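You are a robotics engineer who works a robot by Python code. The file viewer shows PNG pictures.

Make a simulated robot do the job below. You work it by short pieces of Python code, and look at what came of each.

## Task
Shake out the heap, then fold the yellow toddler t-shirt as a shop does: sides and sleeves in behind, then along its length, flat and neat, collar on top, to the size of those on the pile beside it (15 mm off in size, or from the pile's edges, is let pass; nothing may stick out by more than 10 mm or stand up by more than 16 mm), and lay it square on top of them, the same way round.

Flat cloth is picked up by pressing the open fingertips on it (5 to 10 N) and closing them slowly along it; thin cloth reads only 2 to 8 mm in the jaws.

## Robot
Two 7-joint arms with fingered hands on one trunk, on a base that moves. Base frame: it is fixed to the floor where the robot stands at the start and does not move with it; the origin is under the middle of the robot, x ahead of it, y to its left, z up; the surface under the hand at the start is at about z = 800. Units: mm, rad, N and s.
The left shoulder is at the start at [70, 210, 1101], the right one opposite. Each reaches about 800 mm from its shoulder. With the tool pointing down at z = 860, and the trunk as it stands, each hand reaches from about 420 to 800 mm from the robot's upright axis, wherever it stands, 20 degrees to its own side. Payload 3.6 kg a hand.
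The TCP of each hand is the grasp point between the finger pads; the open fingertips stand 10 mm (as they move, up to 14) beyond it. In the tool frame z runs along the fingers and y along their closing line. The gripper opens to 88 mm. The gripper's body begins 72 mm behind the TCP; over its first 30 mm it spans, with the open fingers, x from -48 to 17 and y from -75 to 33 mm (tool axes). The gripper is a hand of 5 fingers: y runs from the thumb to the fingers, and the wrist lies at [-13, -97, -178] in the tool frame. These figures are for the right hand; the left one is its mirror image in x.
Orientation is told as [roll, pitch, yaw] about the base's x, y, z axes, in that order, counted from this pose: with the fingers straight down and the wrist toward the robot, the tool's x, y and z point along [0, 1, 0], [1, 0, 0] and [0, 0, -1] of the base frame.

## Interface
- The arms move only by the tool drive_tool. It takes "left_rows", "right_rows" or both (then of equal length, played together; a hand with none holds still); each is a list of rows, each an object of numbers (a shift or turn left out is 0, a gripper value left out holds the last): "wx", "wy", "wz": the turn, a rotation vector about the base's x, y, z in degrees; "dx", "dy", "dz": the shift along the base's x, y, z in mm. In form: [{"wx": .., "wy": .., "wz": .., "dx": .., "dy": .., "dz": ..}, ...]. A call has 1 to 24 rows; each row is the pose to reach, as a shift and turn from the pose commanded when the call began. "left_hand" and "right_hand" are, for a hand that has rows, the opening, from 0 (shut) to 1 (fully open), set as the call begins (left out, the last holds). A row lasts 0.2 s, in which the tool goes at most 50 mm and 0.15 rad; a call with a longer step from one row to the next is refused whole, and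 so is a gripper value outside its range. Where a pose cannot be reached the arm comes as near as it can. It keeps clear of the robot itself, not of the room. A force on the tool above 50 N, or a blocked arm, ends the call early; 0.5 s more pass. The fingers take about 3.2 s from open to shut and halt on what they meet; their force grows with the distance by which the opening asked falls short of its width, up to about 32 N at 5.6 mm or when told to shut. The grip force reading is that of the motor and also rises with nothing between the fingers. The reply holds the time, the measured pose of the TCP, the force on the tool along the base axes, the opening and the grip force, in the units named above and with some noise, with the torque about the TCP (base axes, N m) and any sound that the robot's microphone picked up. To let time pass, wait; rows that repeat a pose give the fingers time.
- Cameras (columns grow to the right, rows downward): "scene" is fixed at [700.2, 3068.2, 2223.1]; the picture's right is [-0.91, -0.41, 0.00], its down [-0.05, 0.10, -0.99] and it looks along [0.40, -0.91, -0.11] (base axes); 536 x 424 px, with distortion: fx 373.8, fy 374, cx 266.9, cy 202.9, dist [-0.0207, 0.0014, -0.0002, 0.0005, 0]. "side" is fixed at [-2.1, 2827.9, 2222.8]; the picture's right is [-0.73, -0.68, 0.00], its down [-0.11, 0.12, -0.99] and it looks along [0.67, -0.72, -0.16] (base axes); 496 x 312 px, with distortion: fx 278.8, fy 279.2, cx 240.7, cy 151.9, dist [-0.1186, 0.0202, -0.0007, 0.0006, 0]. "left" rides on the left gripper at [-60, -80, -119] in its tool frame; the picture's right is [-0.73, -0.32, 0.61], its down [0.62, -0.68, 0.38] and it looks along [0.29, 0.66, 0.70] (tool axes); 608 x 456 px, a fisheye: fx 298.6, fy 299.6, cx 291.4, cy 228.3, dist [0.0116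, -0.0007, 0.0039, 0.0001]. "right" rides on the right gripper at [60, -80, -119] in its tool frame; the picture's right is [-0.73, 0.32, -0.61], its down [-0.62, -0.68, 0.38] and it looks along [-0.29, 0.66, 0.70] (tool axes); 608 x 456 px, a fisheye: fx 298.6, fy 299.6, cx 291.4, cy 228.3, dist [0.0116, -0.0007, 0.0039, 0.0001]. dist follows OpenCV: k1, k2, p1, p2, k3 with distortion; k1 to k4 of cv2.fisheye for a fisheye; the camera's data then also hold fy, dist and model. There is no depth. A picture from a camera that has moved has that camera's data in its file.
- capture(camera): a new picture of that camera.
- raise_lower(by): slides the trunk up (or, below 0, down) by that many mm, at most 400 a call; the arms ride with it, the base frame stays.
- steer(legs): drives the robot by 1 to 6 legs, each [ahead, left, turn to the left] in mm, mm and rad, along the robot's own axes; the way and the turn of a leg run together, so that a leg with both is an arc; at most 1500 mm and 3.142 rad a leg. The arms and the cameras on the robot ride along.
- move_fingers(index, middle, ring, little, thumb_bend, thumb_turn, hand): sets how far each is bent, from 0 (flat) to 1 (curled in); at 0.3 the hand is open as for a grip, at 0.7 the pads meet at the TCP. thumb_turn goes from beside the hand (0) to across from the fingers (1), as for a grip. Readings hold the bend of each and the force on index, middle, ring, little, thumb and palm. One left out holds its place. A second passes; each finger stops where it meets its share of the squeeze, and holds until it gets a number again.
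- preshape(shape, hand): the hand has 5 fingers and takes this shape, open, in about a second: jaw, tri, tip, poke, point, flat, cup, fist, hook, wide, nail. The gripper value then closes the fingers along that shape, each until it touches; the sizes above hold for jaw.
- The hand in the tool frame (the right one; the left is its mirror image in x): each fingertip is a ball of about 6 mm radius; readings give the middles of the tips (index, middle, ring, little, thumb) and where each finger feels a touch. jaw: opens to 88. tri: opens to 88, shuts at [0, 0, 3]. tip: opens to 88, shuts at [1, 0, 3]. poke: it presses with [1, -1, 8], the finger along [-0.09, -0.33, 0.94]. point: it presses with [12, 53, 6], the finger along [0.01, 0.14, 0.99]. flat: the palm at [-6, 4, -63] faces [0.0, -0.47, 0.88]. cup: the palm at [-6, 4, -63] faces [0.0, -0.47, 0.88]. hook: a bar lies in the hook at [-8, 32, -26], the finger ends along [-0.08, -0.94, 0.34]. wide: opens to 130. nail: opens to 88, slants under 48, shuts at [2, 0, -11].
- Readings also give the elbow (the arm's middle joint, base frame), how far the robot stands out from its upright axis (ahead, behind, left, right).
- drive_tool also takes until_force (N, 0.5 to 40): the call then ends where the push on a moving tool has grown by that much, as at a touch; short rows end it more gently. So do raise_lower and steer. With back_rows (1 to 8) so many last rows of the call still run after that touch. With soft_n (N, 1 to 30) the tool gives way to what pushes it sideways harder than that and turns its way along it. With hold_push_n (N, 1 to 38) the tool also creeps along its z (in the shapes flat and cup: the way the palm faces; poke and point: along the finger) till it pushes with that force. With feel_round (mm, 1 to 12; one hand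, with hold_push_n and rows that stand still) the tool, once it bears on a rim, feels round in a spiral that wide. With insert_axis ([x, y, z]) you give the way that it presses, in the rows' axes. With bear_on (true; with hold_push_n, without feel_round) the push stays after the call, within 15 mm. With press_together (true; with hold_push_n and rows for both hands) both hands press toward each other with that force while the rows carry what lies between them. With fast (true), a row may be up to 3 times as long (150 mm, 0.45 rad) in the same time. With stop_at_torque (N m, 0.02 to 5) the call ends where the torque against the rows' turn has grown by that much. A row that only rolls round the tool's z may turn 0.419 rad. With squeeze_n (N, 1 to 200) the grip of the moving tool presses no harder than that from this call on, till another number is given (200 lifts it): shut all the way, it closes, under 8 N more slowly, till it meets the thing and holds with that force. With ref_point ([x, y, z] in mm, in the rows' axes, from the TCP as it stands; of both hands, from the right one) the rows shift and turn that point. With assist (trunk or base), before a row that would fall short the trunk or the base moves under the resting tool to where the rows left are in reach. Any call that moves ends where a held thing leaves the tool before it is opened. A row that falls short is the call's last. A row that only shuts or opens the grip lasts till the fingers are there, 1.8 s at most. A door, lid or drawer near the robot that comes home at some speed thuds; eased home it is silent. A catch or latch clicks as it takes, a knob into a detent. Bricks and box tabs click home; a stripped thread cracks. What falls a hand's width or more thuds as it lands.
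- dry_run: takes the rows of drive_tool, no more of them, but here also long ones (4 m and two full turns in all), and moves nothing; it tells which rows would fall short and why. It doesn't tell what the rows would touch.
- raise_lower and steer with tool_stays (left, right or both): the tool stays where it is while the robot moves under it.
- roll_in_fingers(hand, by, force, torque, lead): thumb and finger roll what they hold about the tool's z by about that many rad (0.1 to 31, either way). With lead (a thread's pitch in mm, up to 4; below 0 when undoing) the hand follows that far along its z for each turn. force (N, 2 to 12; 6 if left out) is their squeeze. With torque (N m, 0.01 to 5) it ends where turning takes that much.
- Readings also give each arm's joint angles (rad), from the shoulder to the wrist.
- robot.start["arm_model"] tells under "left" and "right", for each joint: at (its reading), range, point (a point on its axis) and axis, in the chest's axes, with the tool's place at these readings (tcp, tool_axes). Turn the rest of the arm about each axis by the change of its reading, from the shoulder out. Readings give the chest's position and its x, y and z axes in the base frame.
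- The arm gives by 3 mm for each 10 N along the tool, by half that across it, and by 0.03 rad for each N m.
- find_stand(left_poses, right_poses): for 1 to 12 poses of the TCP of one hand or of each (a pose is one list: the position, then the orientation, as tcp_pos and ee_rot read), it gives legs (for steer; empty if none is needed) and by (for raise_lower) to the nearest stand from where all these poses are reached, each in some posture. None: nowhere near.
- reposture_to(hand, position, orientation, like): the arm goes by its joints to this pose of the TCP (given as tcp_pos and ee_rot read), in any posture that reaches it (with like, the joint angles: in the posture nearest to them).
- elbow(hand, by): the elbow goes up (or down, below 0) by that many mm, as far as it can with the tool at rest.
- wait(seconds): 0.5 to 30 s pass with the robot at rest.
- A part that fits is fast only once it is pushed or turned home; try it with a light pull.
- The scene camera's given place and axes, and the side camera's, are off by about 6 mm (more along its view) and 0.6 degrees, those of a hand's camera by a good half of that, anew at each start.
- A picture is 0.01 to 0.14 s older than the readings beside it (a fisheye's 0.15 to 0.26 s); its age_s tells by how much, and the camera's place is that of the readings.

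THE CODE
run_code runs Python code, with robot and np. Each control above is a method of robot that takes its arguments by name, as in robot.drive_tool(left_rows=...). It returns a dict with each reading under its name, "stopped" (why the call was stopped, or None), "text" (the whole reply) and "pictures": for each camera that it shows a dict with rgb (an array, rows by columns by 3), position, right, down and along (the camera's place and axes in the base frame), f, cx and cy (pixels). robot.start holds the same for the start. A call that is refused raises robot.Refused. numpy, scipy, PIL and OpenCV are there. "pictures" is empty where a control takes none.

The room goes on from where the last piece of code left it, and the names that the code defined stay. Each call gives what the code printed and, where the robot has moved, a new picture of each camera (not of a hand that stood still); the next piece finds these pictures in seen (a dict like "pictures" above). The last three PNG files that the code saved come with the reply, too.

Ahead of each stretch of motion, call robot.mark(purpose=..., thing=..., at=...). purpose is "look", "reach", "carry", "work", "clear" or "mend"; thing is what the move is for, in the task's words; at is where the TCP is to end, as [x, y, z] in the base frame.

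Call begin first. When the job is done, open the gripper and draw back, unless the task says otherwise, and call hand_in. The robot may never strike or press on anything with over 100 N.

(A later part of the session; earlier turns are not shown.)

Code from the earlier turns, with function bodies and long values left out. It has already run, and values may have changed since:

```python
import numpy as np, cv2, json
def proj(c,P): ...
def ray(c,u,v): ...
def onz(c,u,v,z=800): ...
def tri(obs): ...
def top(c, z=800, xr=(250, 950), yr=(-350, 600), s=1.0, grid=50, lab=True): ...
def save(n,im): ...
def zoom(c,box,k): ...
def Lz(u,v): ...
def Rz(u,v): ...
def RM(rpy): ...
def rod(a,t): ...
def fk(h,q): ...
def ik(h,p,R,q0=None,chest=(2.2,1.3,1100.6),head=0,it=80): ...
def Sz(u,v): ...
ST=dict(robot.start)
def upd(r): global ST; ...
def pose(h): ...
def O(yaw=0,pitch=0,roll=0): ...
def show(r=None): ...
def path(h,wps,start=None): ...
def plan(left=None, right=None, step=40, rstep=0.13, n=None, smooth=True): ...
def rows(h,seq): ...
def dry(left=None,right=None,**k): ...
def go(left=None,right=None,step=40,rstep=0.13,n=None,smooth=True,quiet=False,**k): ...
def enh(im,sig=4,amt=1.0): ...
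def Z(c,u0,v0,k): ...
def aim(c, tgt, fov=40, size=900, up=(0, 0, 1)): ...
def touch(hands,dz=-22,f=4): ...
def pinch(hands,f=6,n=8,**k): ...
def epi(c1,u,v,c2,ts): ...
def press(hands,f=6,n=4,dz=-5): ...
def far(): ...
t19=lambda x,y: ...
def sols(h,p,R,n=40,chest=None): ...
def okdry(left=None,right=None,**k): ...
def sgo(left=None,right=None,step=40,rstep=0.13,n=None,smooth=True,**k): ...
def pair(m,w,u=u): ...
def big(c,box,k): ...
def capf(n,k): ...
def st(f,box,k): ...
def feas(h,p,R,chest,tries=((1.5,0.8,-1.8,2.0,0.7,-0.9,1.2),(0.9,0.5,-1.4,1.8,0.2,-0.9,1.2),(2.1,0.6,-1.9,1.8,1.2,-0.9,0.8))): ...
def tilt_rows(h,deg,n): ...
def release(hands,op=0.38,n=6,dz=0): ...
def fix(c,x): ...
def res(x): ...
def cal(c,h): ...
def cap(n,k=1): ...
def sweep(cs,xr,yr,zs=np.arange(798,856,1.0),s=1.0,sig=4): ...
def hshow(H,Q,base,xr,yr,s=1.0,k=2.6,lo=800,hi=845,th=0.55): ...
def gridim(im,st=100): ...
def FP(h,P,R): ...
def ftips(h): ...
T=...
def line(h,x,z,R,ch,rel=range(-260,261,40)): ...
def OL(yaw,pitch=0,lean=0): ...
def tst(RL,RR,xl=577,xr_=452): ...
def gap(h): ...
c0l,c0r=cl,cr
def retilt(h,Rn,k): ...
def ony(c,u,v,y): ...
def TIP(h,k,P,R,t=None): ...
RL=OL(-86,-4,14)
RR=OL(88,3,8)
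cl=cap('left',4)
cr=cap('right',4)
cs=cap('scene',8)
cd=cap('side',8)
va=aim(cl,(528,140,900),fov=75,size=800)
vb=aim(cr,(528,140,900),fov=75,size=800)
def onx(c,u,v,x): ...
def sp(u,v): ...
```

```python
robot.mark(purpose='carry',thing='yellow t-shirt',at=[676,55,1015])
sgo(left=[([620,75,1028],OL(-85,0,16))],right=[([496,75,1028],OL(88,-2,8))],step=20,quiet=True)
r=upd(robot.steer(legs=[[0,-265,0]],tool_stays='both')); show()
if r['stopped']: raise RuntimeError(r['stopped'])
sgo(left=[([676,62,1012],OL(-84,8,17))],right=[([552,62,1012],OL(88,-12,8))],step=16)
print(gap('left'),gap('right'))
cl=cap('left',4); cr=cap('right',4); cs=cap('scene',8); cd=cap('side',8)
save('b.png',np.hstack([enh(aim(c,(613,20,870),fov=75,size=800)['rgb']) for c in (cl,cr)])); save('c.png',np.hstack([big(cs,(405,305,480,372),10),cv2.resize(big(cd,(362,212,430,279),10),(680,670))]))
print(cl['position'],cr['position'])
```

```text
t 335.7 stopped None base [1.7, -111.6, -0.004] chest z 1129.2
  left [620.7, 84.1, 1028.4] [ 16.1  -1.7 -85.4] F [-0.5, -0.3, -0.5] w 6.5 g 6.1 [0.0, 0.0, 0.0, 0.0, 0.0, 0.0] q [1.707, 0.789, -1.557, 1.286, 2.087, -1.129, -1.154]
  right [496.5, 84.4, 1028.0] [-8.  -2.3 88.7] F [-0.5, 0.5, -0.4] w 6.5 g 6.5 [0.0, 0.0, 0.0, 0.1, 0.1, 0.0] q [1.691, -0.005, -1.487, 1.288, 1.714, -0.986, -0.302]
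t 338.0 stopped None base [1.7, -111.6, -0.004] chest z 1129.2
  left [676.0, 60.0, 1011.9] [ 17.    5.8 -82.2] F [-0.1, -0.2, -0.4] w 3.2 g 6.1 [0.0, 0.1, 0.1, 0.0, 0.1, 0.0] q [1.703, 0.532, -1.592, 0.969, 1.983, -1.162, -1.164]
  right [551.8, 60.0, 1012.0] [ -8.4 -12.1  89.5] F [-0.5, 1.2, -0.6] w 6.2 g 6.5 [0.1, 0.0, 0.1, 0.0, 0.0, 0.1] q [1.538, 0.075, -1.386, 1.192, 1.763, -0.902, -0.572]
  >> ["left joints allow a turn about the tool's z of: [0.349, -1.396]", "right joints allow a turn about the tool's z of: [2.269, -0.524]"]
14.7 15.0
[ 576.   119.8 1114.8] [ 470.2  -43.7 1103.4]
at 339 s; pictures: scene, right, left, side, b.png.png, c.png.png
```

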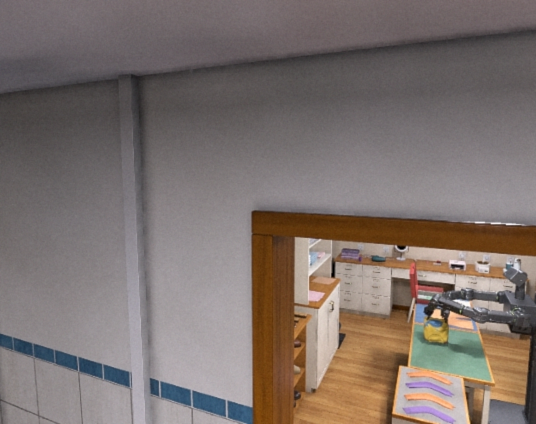

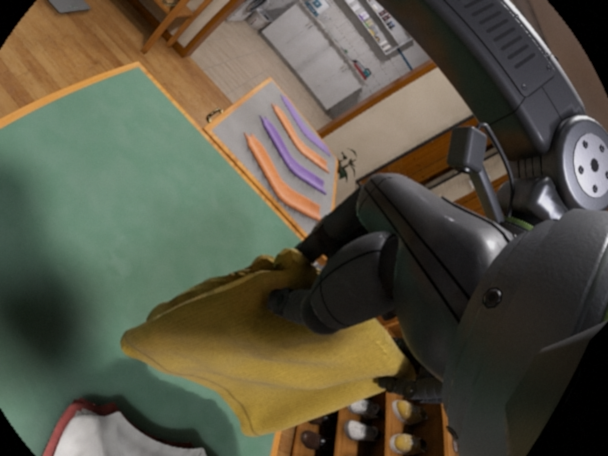

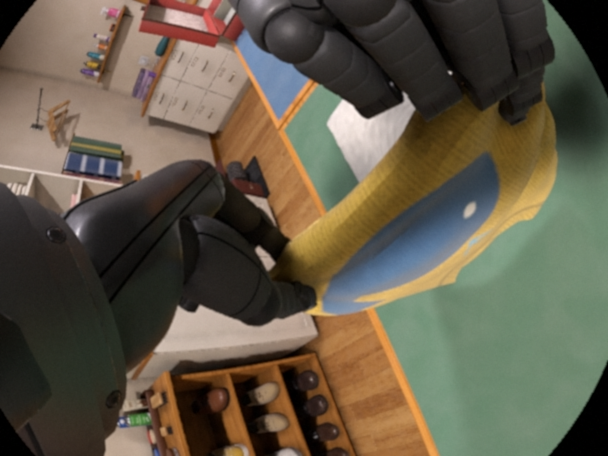

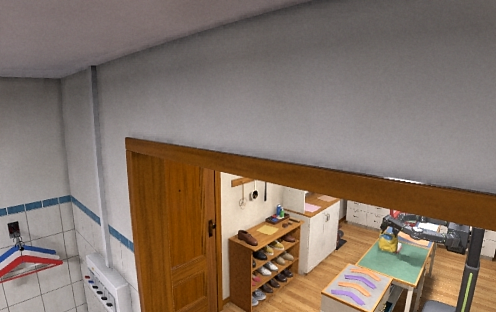

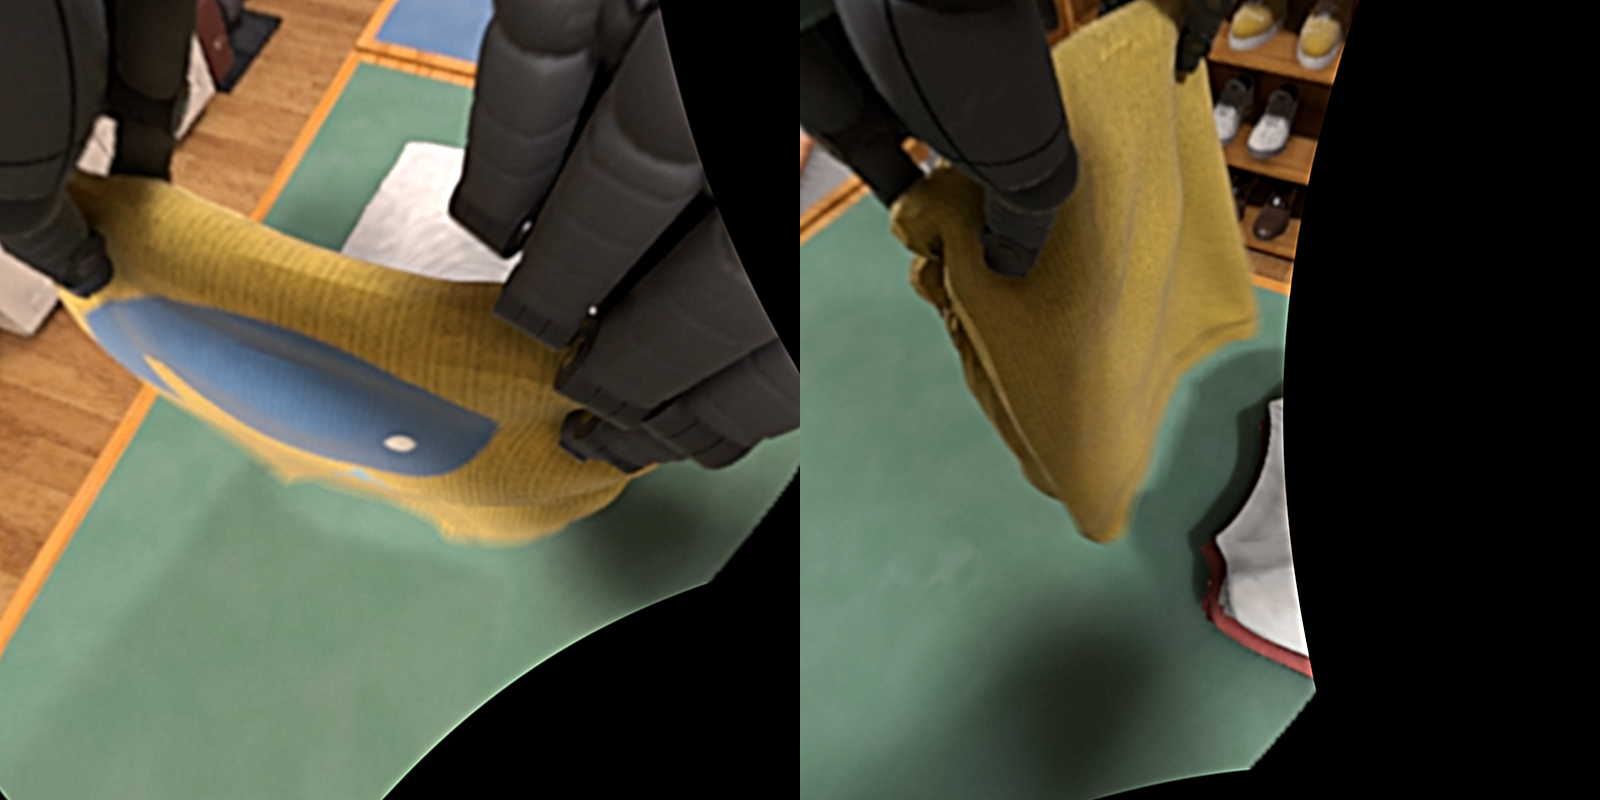

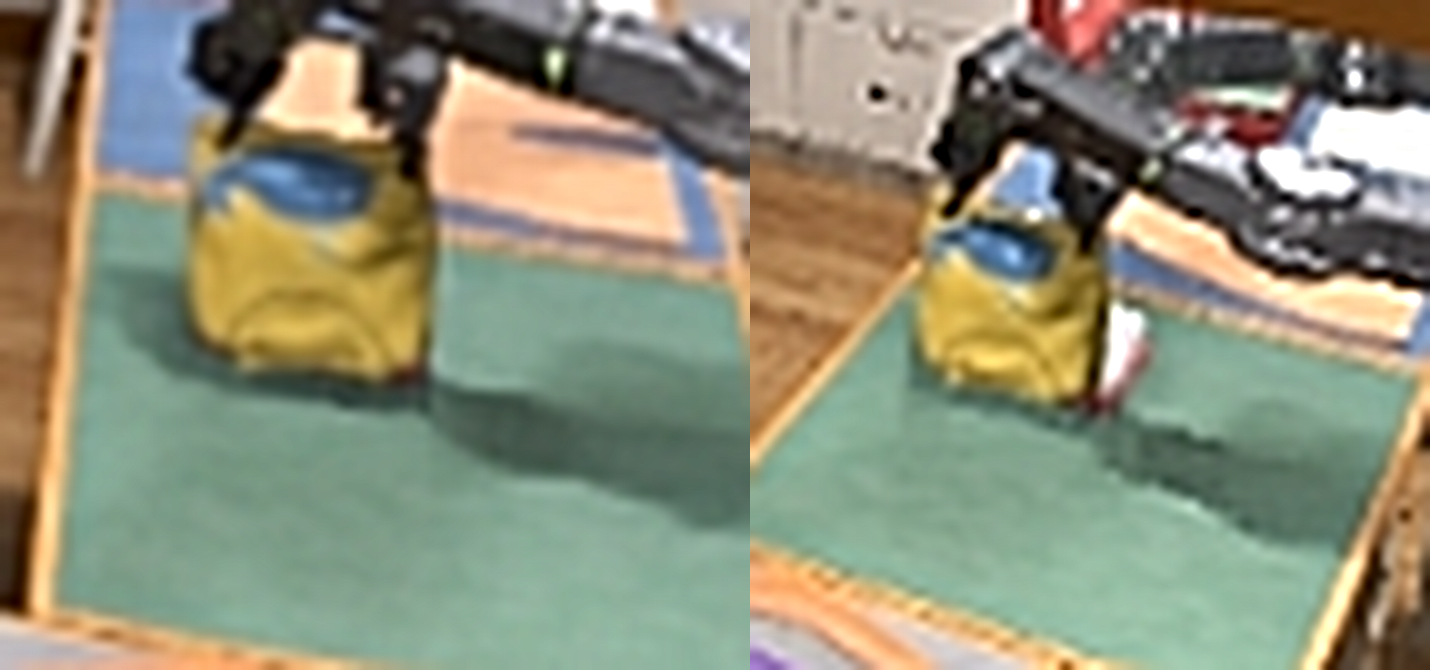

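```python
vb=aim(cr,(613,20,870),fov=75,size=800); va=aim(cl,(613,20,870),fov=75,size=800)
for z in (830,840,850): print(z,'near hem',onz(vb,303,541,z).round(0),'far hem',onz(vb,456,330,z).round(0),'tips',onz(va,442,535,z).round(0),onz(va,288,484,z).round(0))
print('white tips',onz(vb,415,540,828).round(0),onz(vb,470,400,828).round(0),'white hem corner',onz(vb,422,597,822).round(0),'far fold corner',onz(va,408,142,828).round(0))
print(ST['left_fingertips'][0],ST['left_fingertips'][4],ST['right_fingertips'][0],ST['right_fingertips'][4])
```

```text
830 near hem [534.  41. 830.] far hem [707.  19. 830.] tips [571.  70. 830.] [660.  73. 830.]
840 near hem [531.  38. 840.] far hem [698.  17. 840.] tips [571.  72. 840.] [657.  75. 840.]
850 near hem [529.  35. 850.] far hem [689.  15. 850.] tips [571.  73. 850.] [654.  76. 850.]
white tips [559. -13. 828.] [657.  -9. 828.] white hem corner [535. -27. 822.] far fold corner [ 688. -201.  828.]
[-1.7, 4.6, 2.8] [2.2, -9.6, 2.3] [1.2, 7.2, 3.2] [-0.5, -7.6, 1.9]
at 339 s; pictures: none, as the robot has not moved
```

```python
robot.mark(purpose='carry',thing='yellow t-shirt',at=[676,-132,948])
Ls=[([676,32,998],OL(-84,8,17))];Rs=[([552,30,998],OL(88,-12,8))]
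for th in (0,15,30,45):
    c,s=np.cos(np.radians(th)),np.sin(np.radians(th)); f=th/85
    Ls.append(([676,-14-162*s,835+162*c],OL(-84+2*f,8+4*f,17+f))); Rs.append(([552,-14-162*s,835+162*c],OL(88,-12-10*f,8)))
sgo(left=Ls,right=Rs,step=16)
print(gap('left'),gap('right'))
cl=cap('left',3); cr=cap('right',3); cs=cap('scene',6); cd=cap('side',6)
save('b.png',np.hstack([enh(aim(c,(613,-60,860),fov=80,size=800)['rgb']) for c in (cl,cr)])); save('c.png',np.hstack([big(cs,(405,305,480,372),10),cv2.resize(big(cd,(362,212,430,279),10),(680,670))]))
save('a.png',np.hstack([top(c,z=832,xr=(490,740),yr=(-250,40),s=2.4,grid=25) for c in (cl,cr)]))
```

```text
t 342.9 stopped None base [1.7, -111.6, -0.004] chest z 1129.1
  left [676.5, -130.2, 949.8] [ 17.5   7.9 -80.2] F [-0.9, -0.6, 0.1] w 2.5 g 6.4 [0.1, 0.0, 0.1, 0.0, 0.0, 0.1] q [1.637, 0.099, -1.7, 0.803, 1.864, -0.967, -0.876]
  right [551.9, -128.3, 949.7] [ -8.  -17.4  90.9] F [-0.4, 1.6, -0.3] w 6.2 g 6.1 [0.0, 0.1, 0.1, 0.0, 0.0, 0.0] q [1.286, 0.611, -1.264, 1.529, 1.93, -0.92, -0.922]
  >> ["left joints allow a turn about the tool's z of: [0.175, -1.222]", "right joints allow a turn about the tool's z of: [0.524, -0.873]"]
17.9 17.0
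at 344 s; pictures: scene, right, left, side, b.png.png, c.png.png, a.png.png
```

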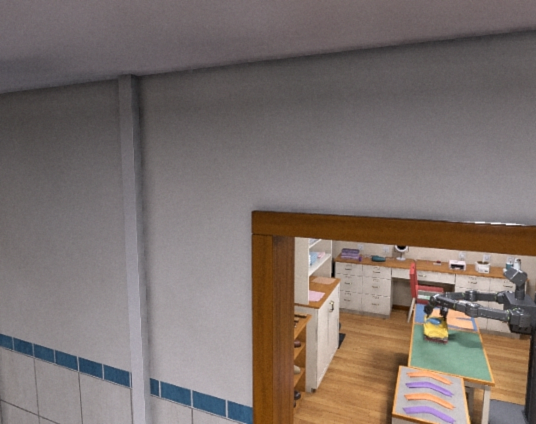

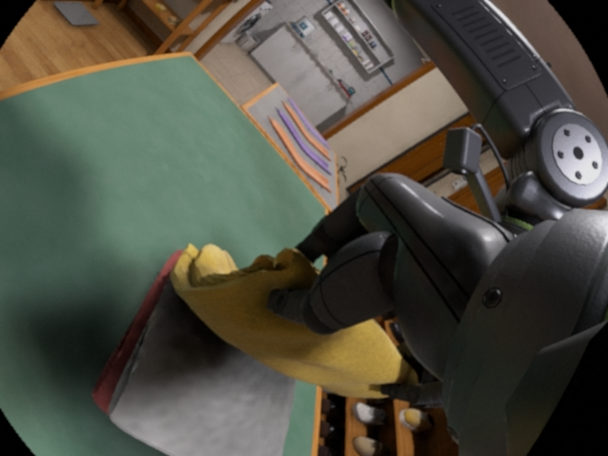

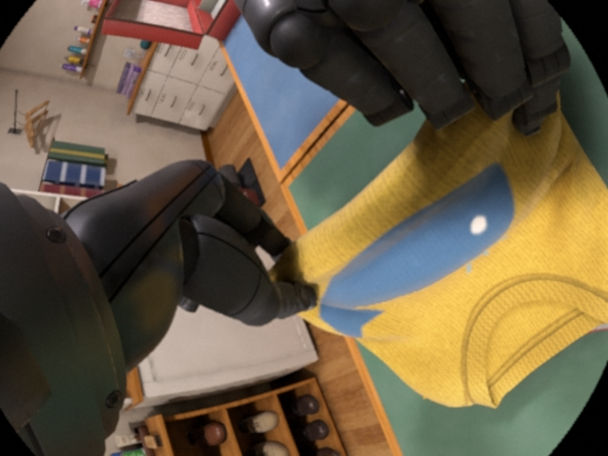

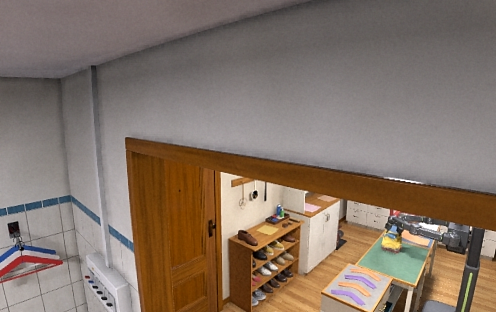

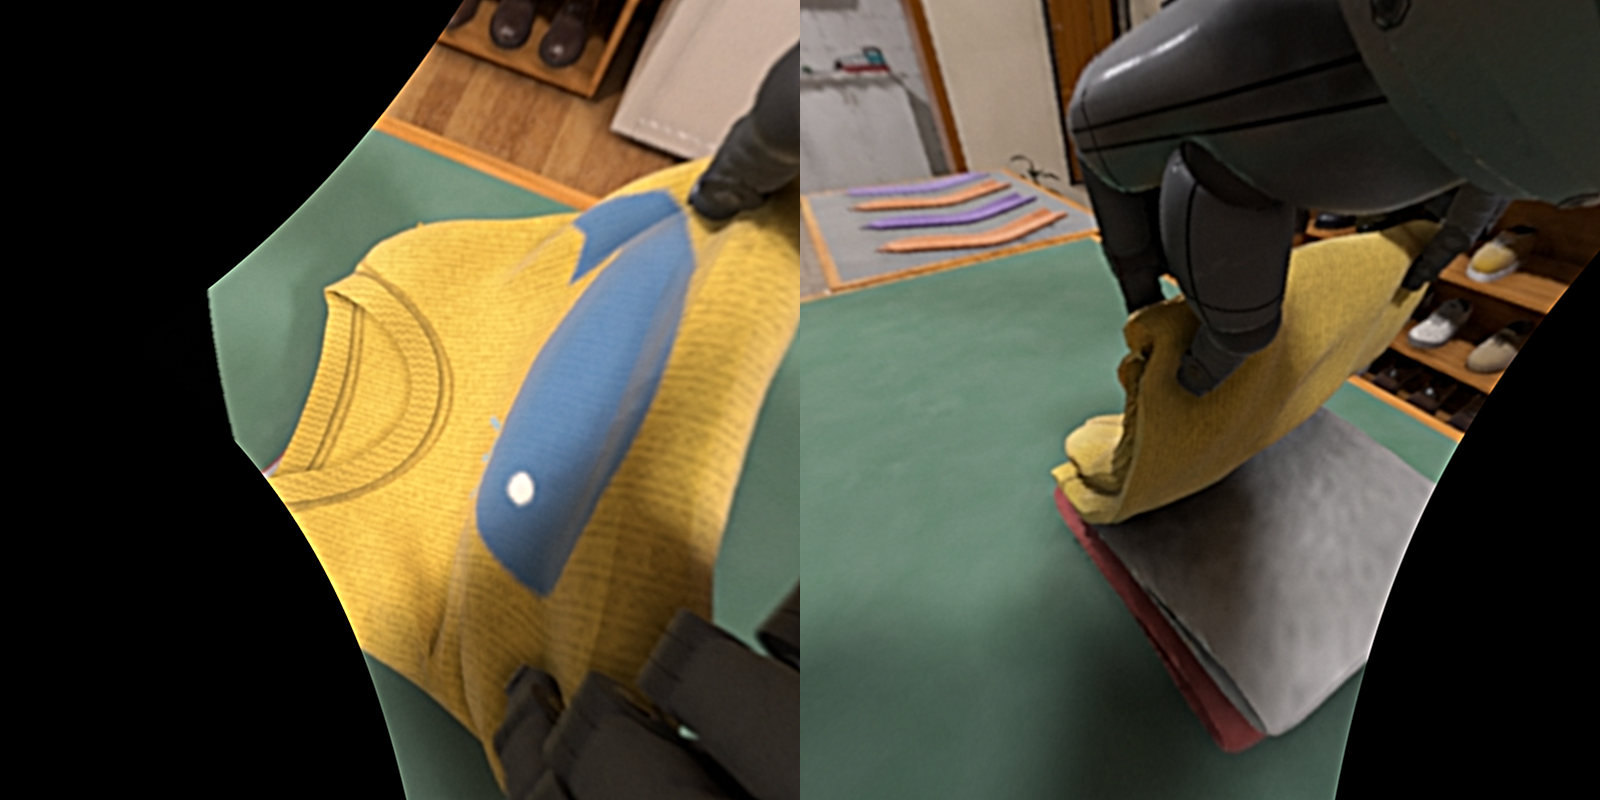

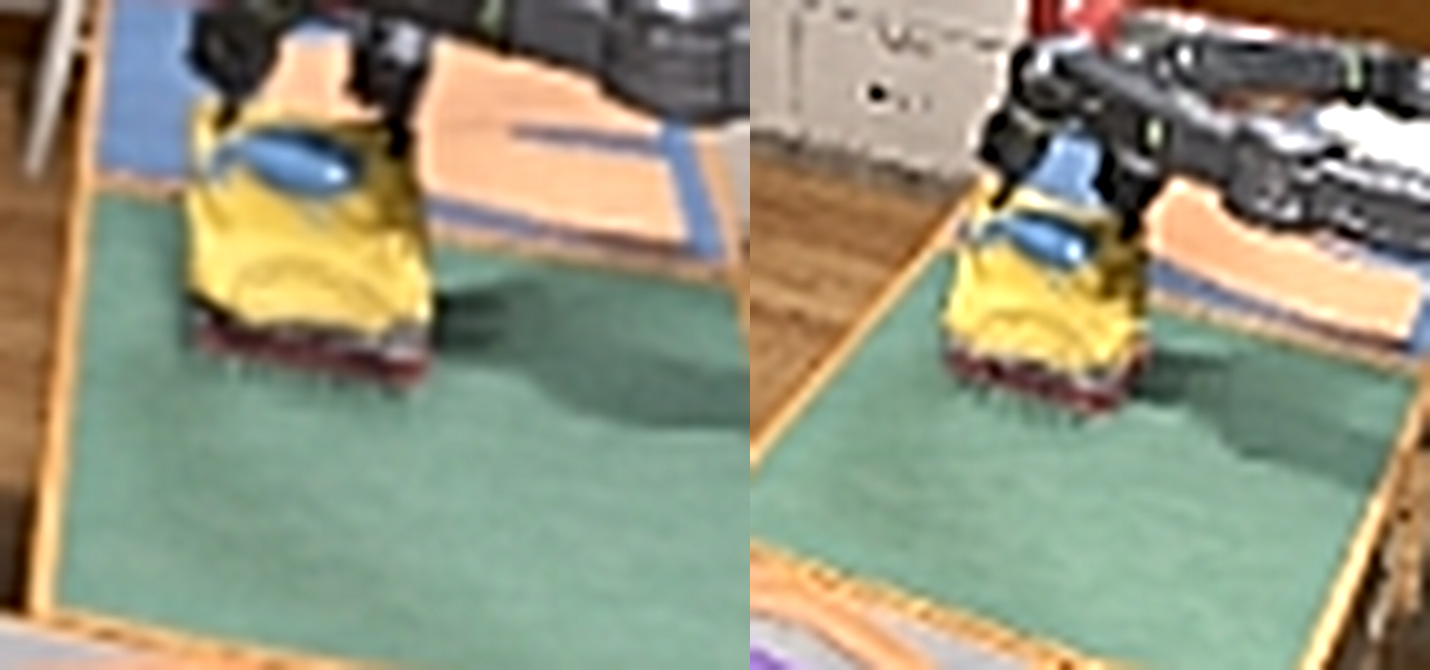

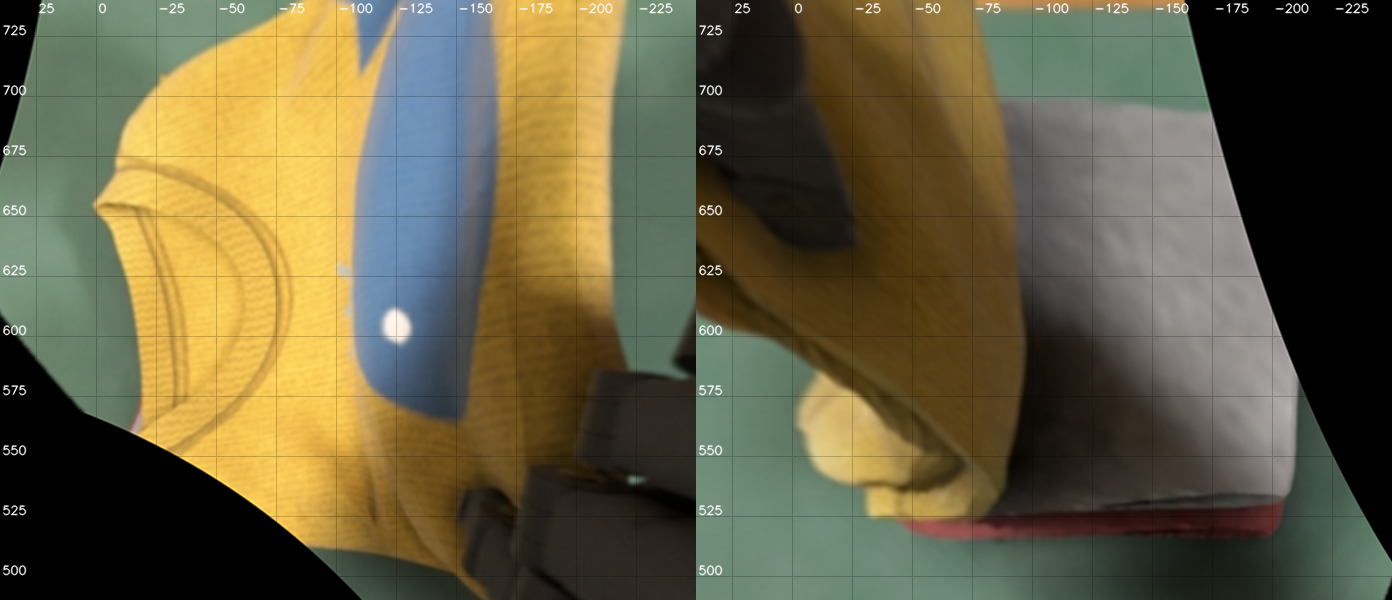

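```python
robot.mark(purpose='carry',thing='yellow t-shirt',at=[676,-183,856])
sgo(left=[([675,-160,912],OL(-83,11,18)),([674,-177,878],OL(-82,12,18)),([673,-183,858],OL(-82,12,18))],
    right=[([552,-158,912],OL(88,-20,8)),([552,-175,878],OL(88,-22,8)),([552,-181,858],OL(88,-22,8))],step=14)
print(gap('left'),gap('right'))
cl=cap('left',3); cr=cap('right',3); cs=cap('scene',6); cd=cap('side',6)
save('b.png',np.hstack([enh(aim(c,(613,-130,840),fov=90,size=800)['rgb']) for c in (cl,cr)])); save('c.png',np.hstack([big(cs,(405,305,480,372),10),cv2.resize(big(cd,(362,212,430,279),10),(680,670))]))
save('a.png',np.hstack([top(c,z=838,xr=(490,740),yr=(-250,40),s=2.4,grid=25) for c in (cl,cr)]))
```

```text
t 345.9 stopped None base [1.7, -111.6, -0.004] chest z 1129.1
  left [673.3, -183.3, 858.4] [ 17.9   8.8 -78.6] F [-0.2, -0.1, 2.0] w 2.5 g 6.4 [0.0, 0.0, 0.0, 0.1, 0.0, 0.0] q [1.454, -0.134, -1.7, 0.508, 1.787, -0.866, -0.927]
  right [552.1, -181.5, 859.3] [ -8.8 -22.1  90.9] F [0.1, 1.6, 2.0] w 6.2 g 6.7 [0.0, 0.0, 0.0, 0.0, 0.0, 0.0] q [1.035, 0.693, -1.183, 1.442, 2.054, -0.883, -1.286]
  >> ["left joints allow a turn about the tool's z of: [0.0, -0.175]", "right joints allow a turn about the tool's z of: [0.524, -1.571]"]
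17.9 18.4
at 346 s; pictures: scene, right, left, side, b.png.png, c.png.png, a.png.png
```

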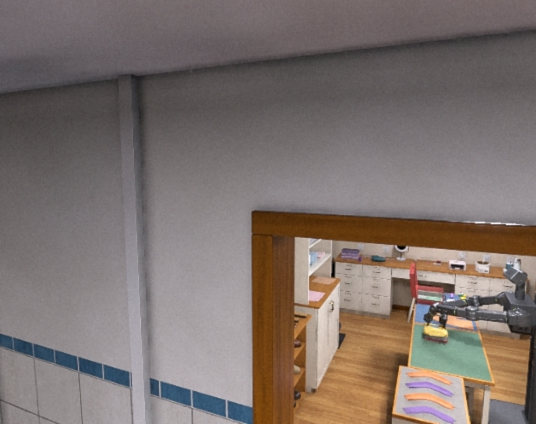

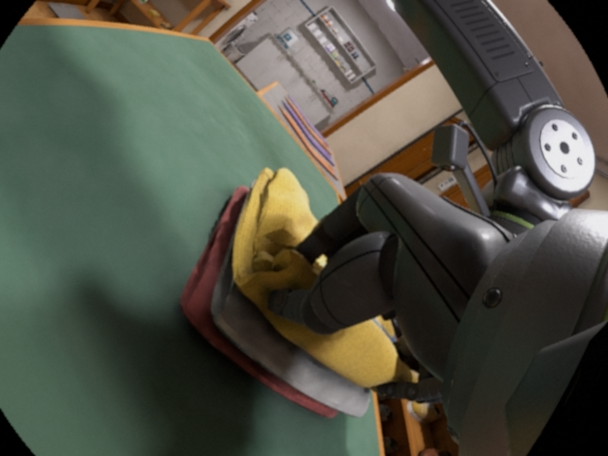

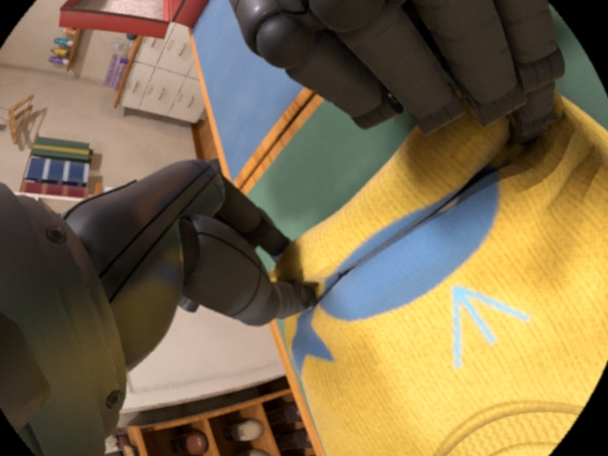

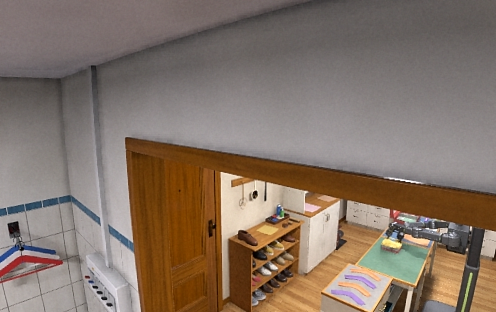

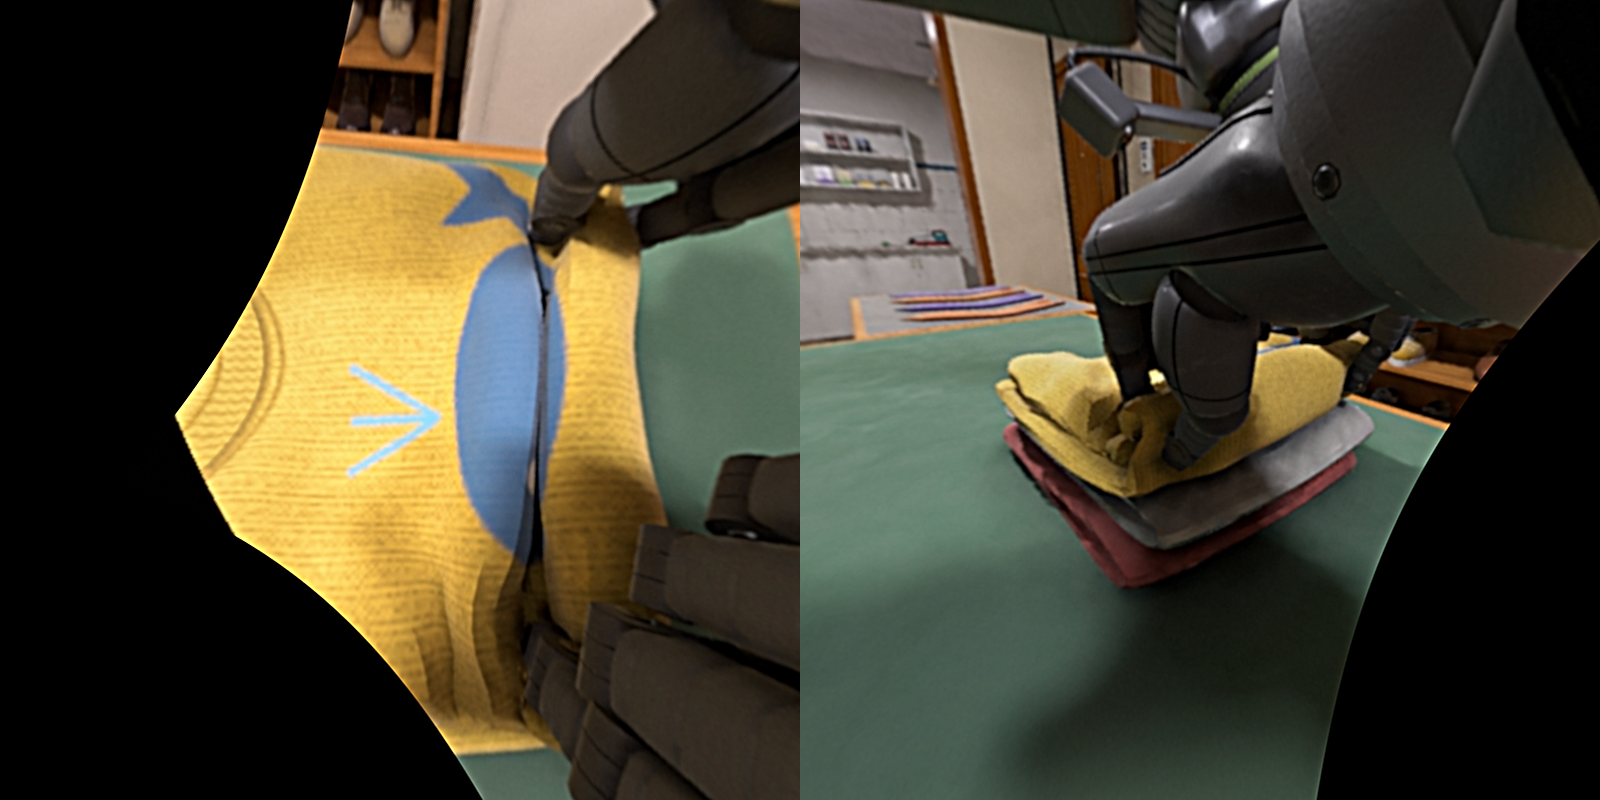

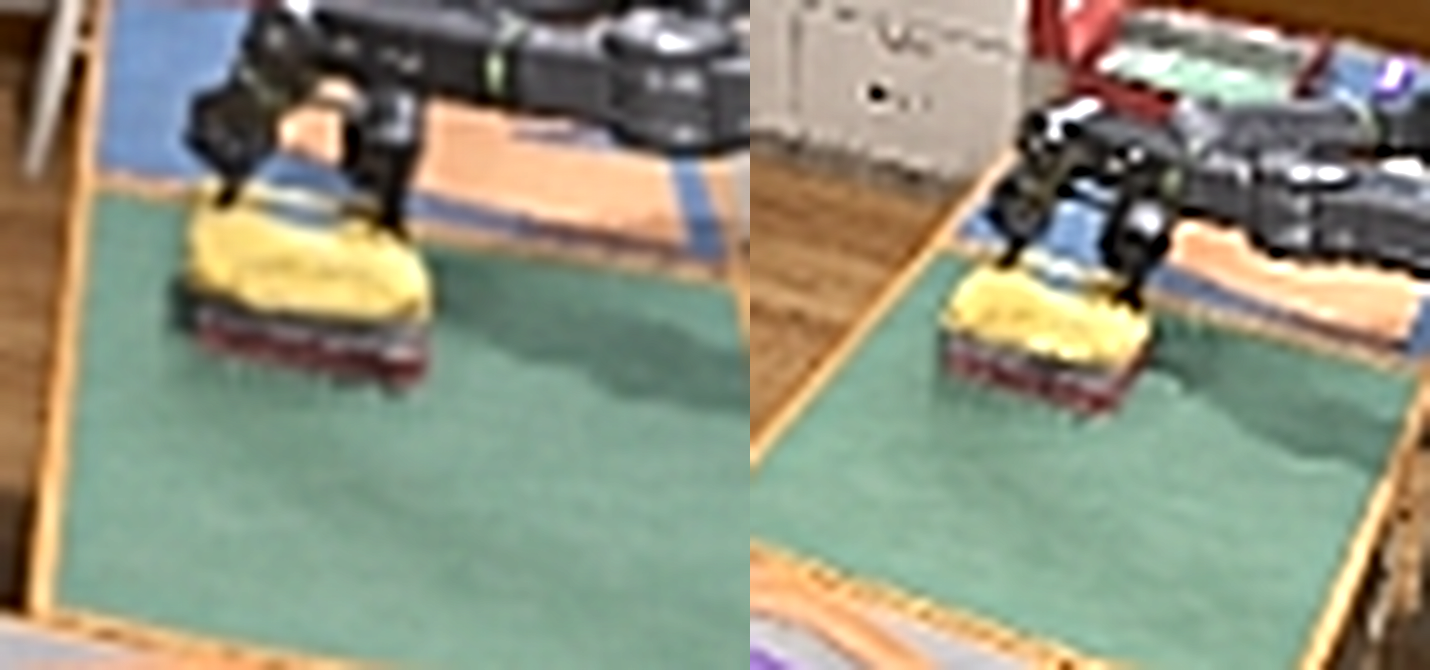

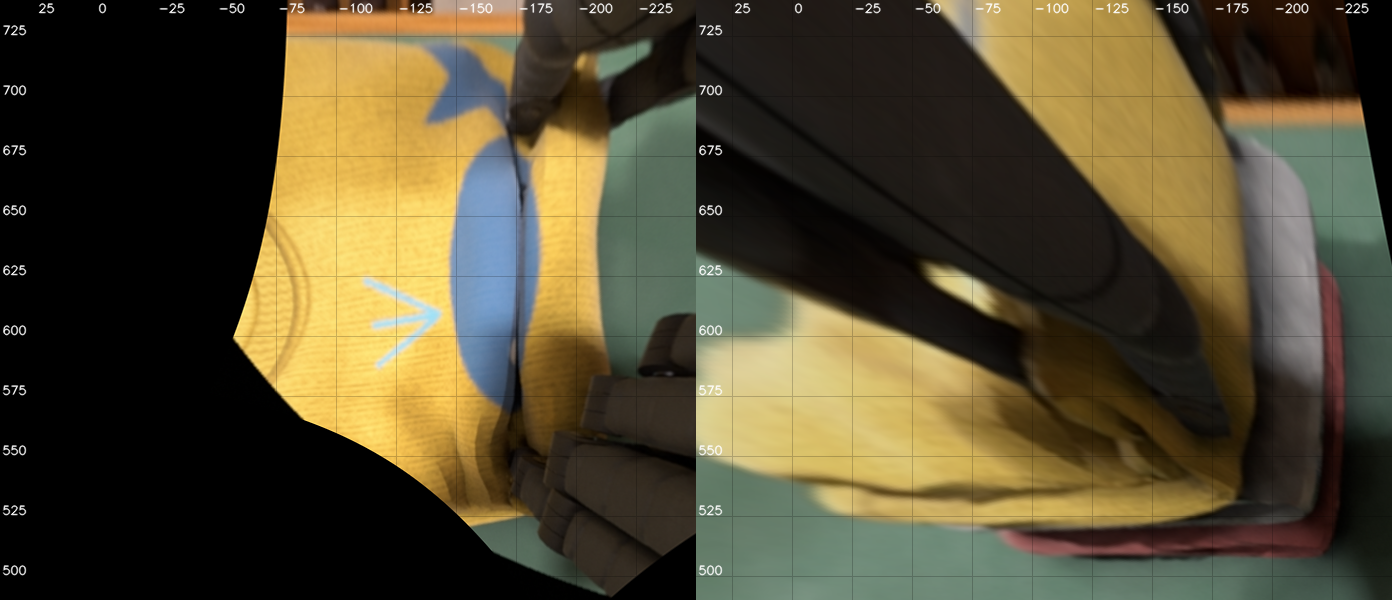

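```python
robot.mark(purpose='clear',thing='yellow t-shirt',at=[668,-150,935])
RL=OL(-80,6,20); RR=OL(88,-18,8)
sgo(left=[([672,-191,862],RL)],right=[([552,-190,861],RR)],n=5,left_hand=0.36,right_hand=0.36,quiet=True)
sgo(left=[([672,-193,895],OL(-78,2,20)),([668,-130,935],OL(-78,-6,14))],right=[([552,-195,895],OL(88,-14,8)),([548,-190,935],OL(86,-10,6))],step=22)
cl=cap('left',4); cr=cap('right',4); cs=cap('scene',6); cd=cap('side',6)
save('b.png',np.hstack([enh(aim(c,(613,-120,840),fov=75,size=800)['rgb']) for c in (cl,cr)])); save('c.png',np.hstack([big(cs,(405,305,480,372),10),cv2.resize(big(cd,(362,212,430,279),10),(680,670))]))
save('a.png',np.hstack([top(c,z=845,xr=(490,740),yr=(-250,40),s=2.4,grid=25) for c in (cl,cr)]))
print(cl['position'],cr['position'])
```

```text
t 350.1 stopped None base [1.7, -111.6, -0.004] chest z 1128.8
  left [667.6, -129.3, 935.1] [ 14.   -8.7 -79.9] F [-0.5, -0.5, -0.1] w 31.8 g 0.1 [0.0, 0.0, 0.1, 0.0, 0.0, 0.1] q [1.487, 0.278, -1.522, 0.986, 1.918, -0.81, -0.93]
  right [547.5, -189.9, 934.9] [ -6.2 -10.4  87.1] F [-0.3, 0.6, -0.3] w 31.2 g 0.0 [0.0, 0.0, 0.0, 0.0, 0.0, 0.1] q [1.304, 0.731, -1.29, 1.581, 1.887, -0.993, -0.869]
  >> ["left joints allow a turn about the tool's z of: [0.349, -0.349]", "right joints allow a turn about the tool's z of: [3.491, -0.873]"]
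[ 566.4  -48.8 1021.9] [ 466.  -288.2 1032.4]
at 350 s; pictures: scene, right, left, side, b.png.png, c.png.png, a.png.png
```

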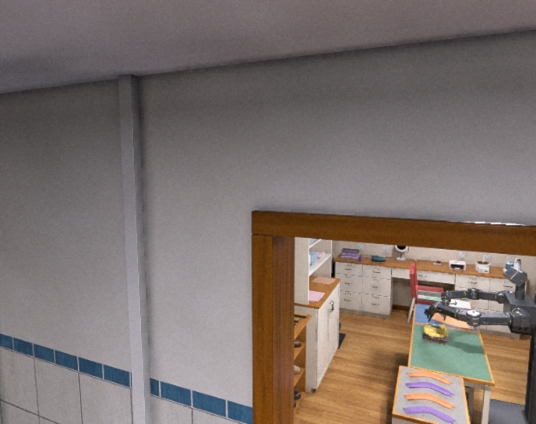

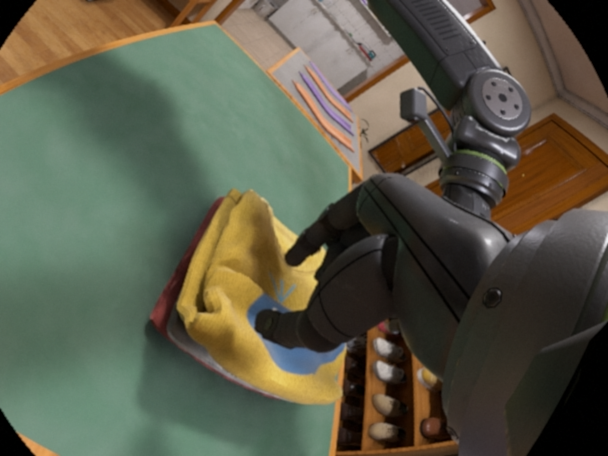

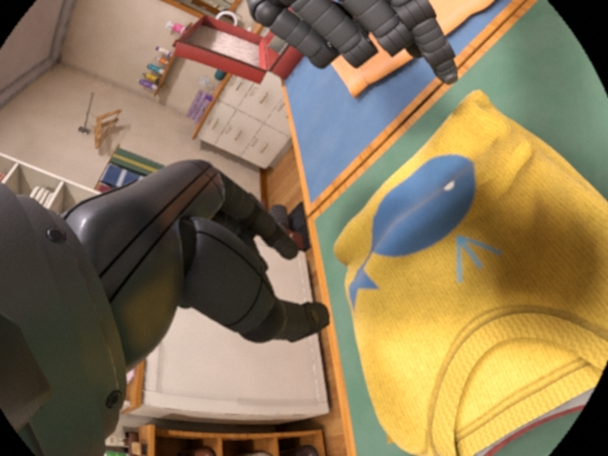

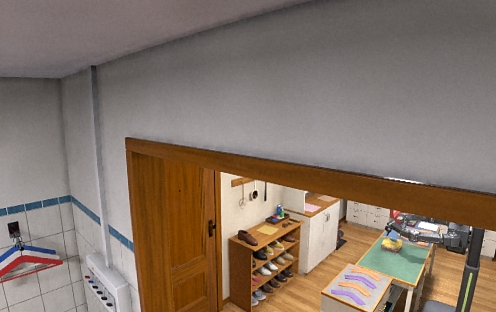

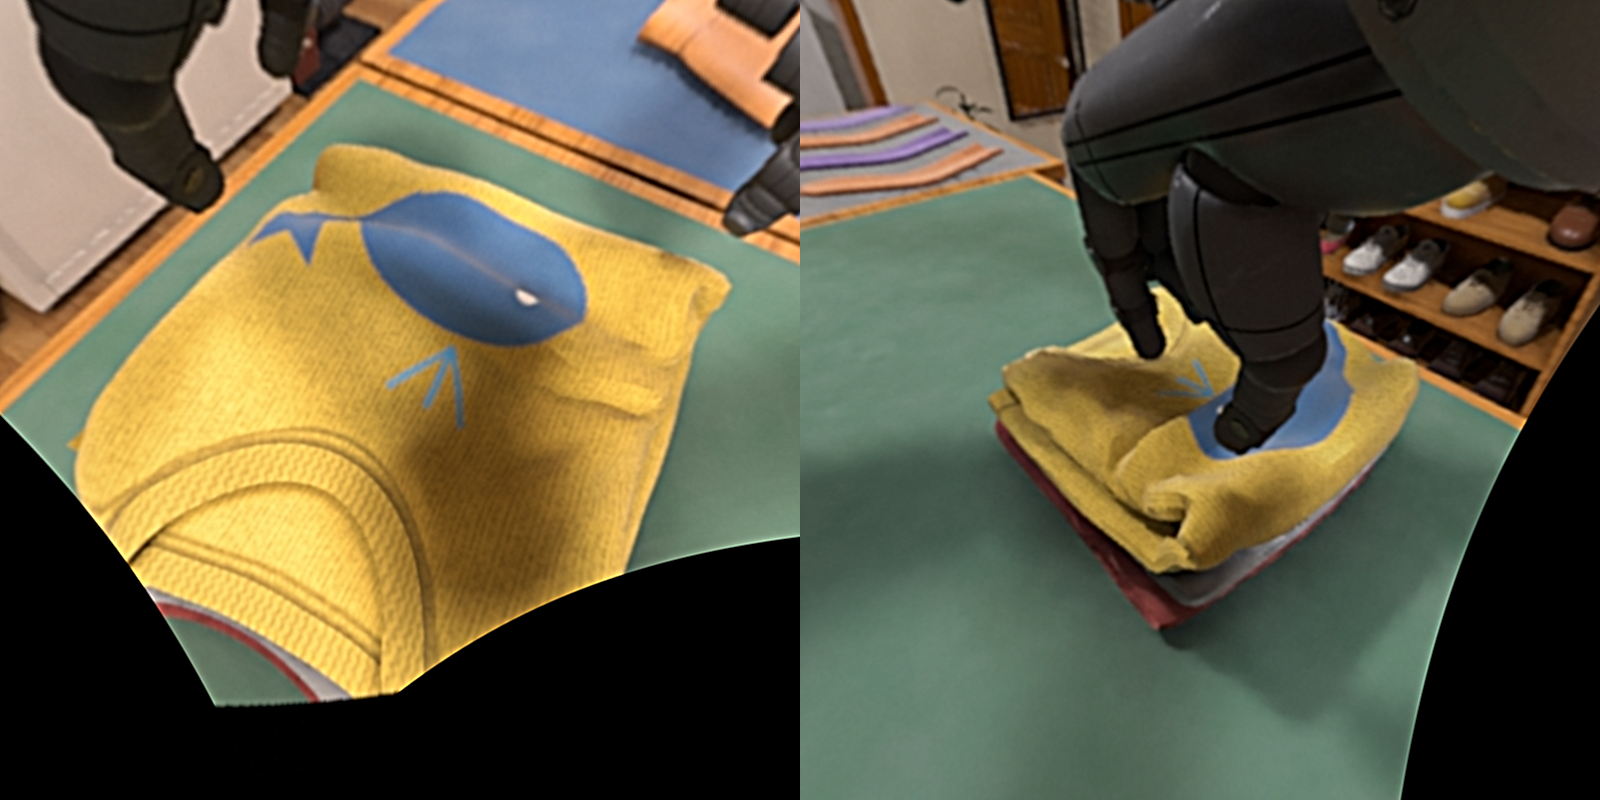

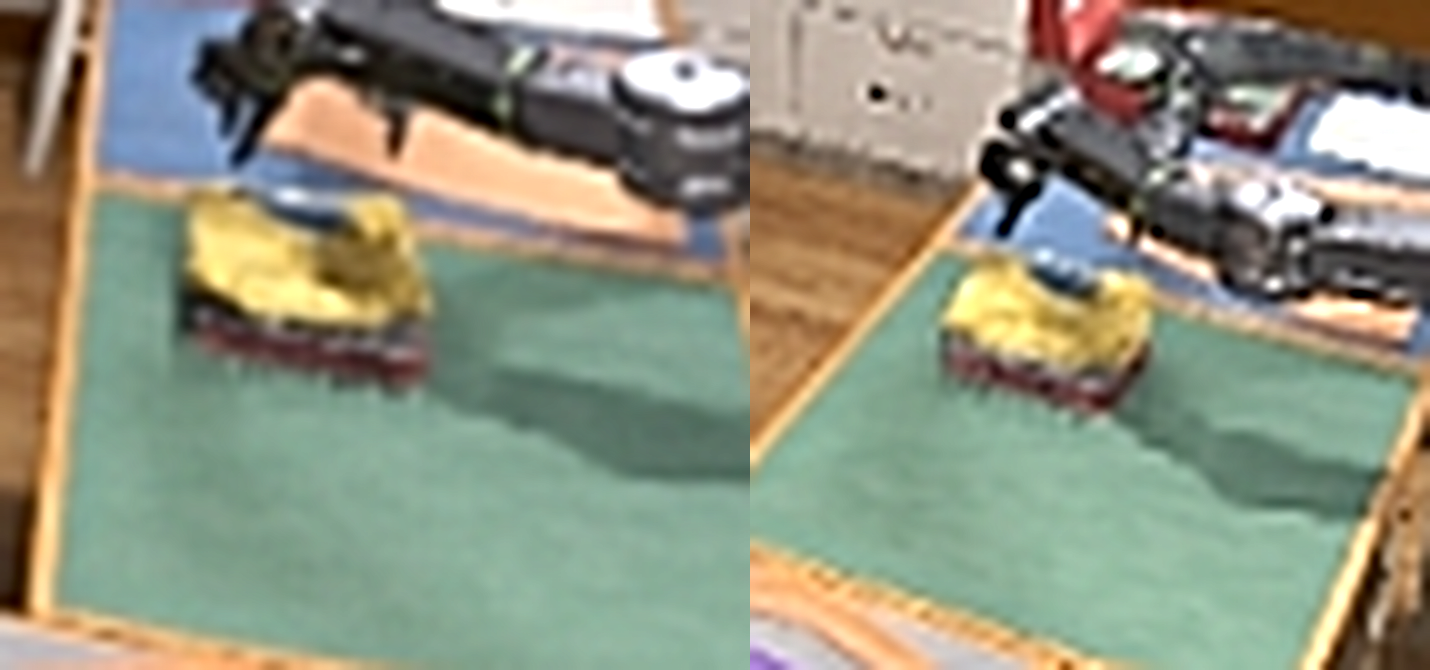

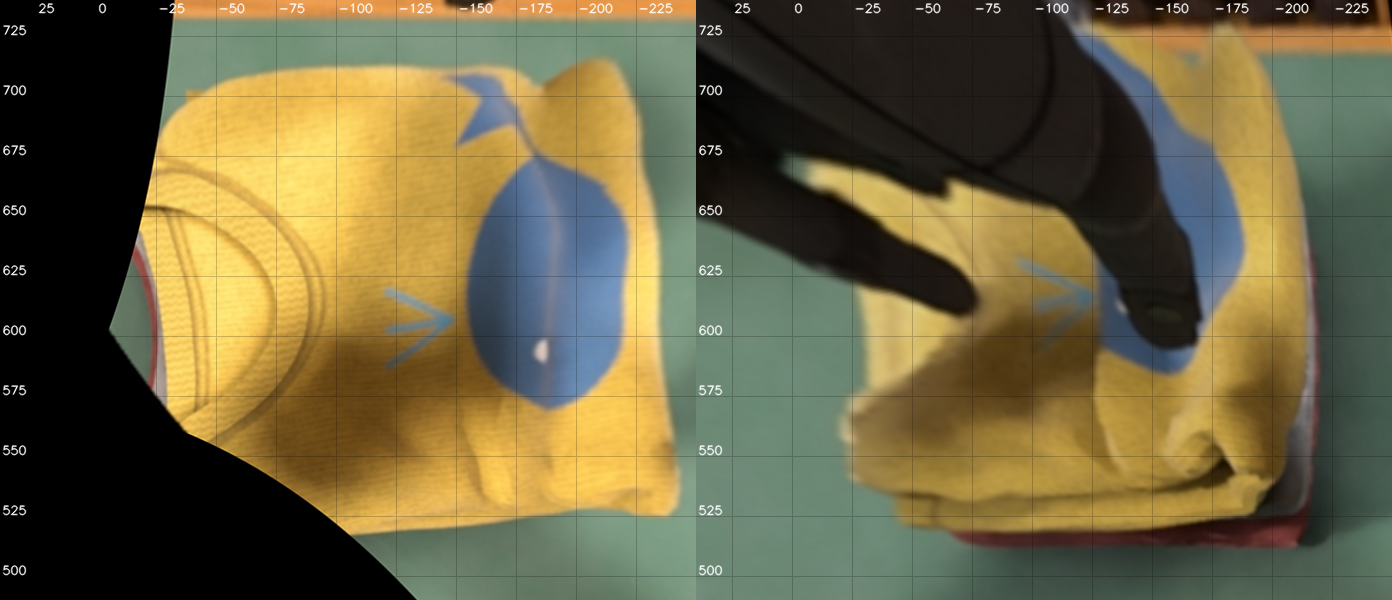

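```python
c1=cl; c1r=cr
robot.mark(purpose='reach',thing='smooth the yellow t-shirt on the pile',at=[665,-40,940])
sgo(left=[([666,-85,940],OL(-78,-6,12))],right=[([530,-205,945],OL(80,-10,6))],step=25,quiet=True)
c2=cap('left',4); c2r=cap('right',4)
sgo(left=[([664,-40,940],OL(-78,-6,10))],step=25,quiet=True)
c3=cap('left',4)
XR=(500,730);YR=(-240,10);ZS=np.arange(822,890,1.0)
H,Q=sweep([c1,c2,c3],XR,YR,zs=ZS,sig=4.5)
def hs(H,Q,k=3,th=0.4,lo=829,hi=880,z0=829):
    col=cv2.applyColorMap(np.clip((H-lo)/(hi-lo)*255,0,255).astype(np.uint8),cv2.COLORMAP_JET)[...,::-1].copy(); col[Q<th]=60
    col=cv2.resize(col,None,fx=k,fy=k,interpolation=cv2.INTER_NEAREST)
    for r in range(6,H.shape[0]-4,12):
        for q in range(6,H.shape[1]-4,12):
            if Q[r,q]>=th: cv2.putText(col,str(int(H[r,q]-z0)),(int(q*k)-8,int(r*k)+4),0,0.42,(255,255,255),1,cv2.LINE_AA)
    return col
save('a.png',np.hstack([top(c3,z=850,xr=XR,yr=YR,s=3,grid=25),hs(H,Q)]))
save('b.png',np.hstack([enh(aim(c3,(613,-90,840),fov=65,size=800)['rgb']),enh(aim(c2r,(613,-120,840),fov=60,size=800)['rgb'])]))
print(c2['position'],c3['position'],c2r['position'])
```

```text
[ 568.5   -4.7 1030.5] [ 569.    40.5 1033. ] [ 439.3 -295.3 1041.7]
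at 353 s; pictures: scene, right, left, side, a.png.png, b.png.png
```

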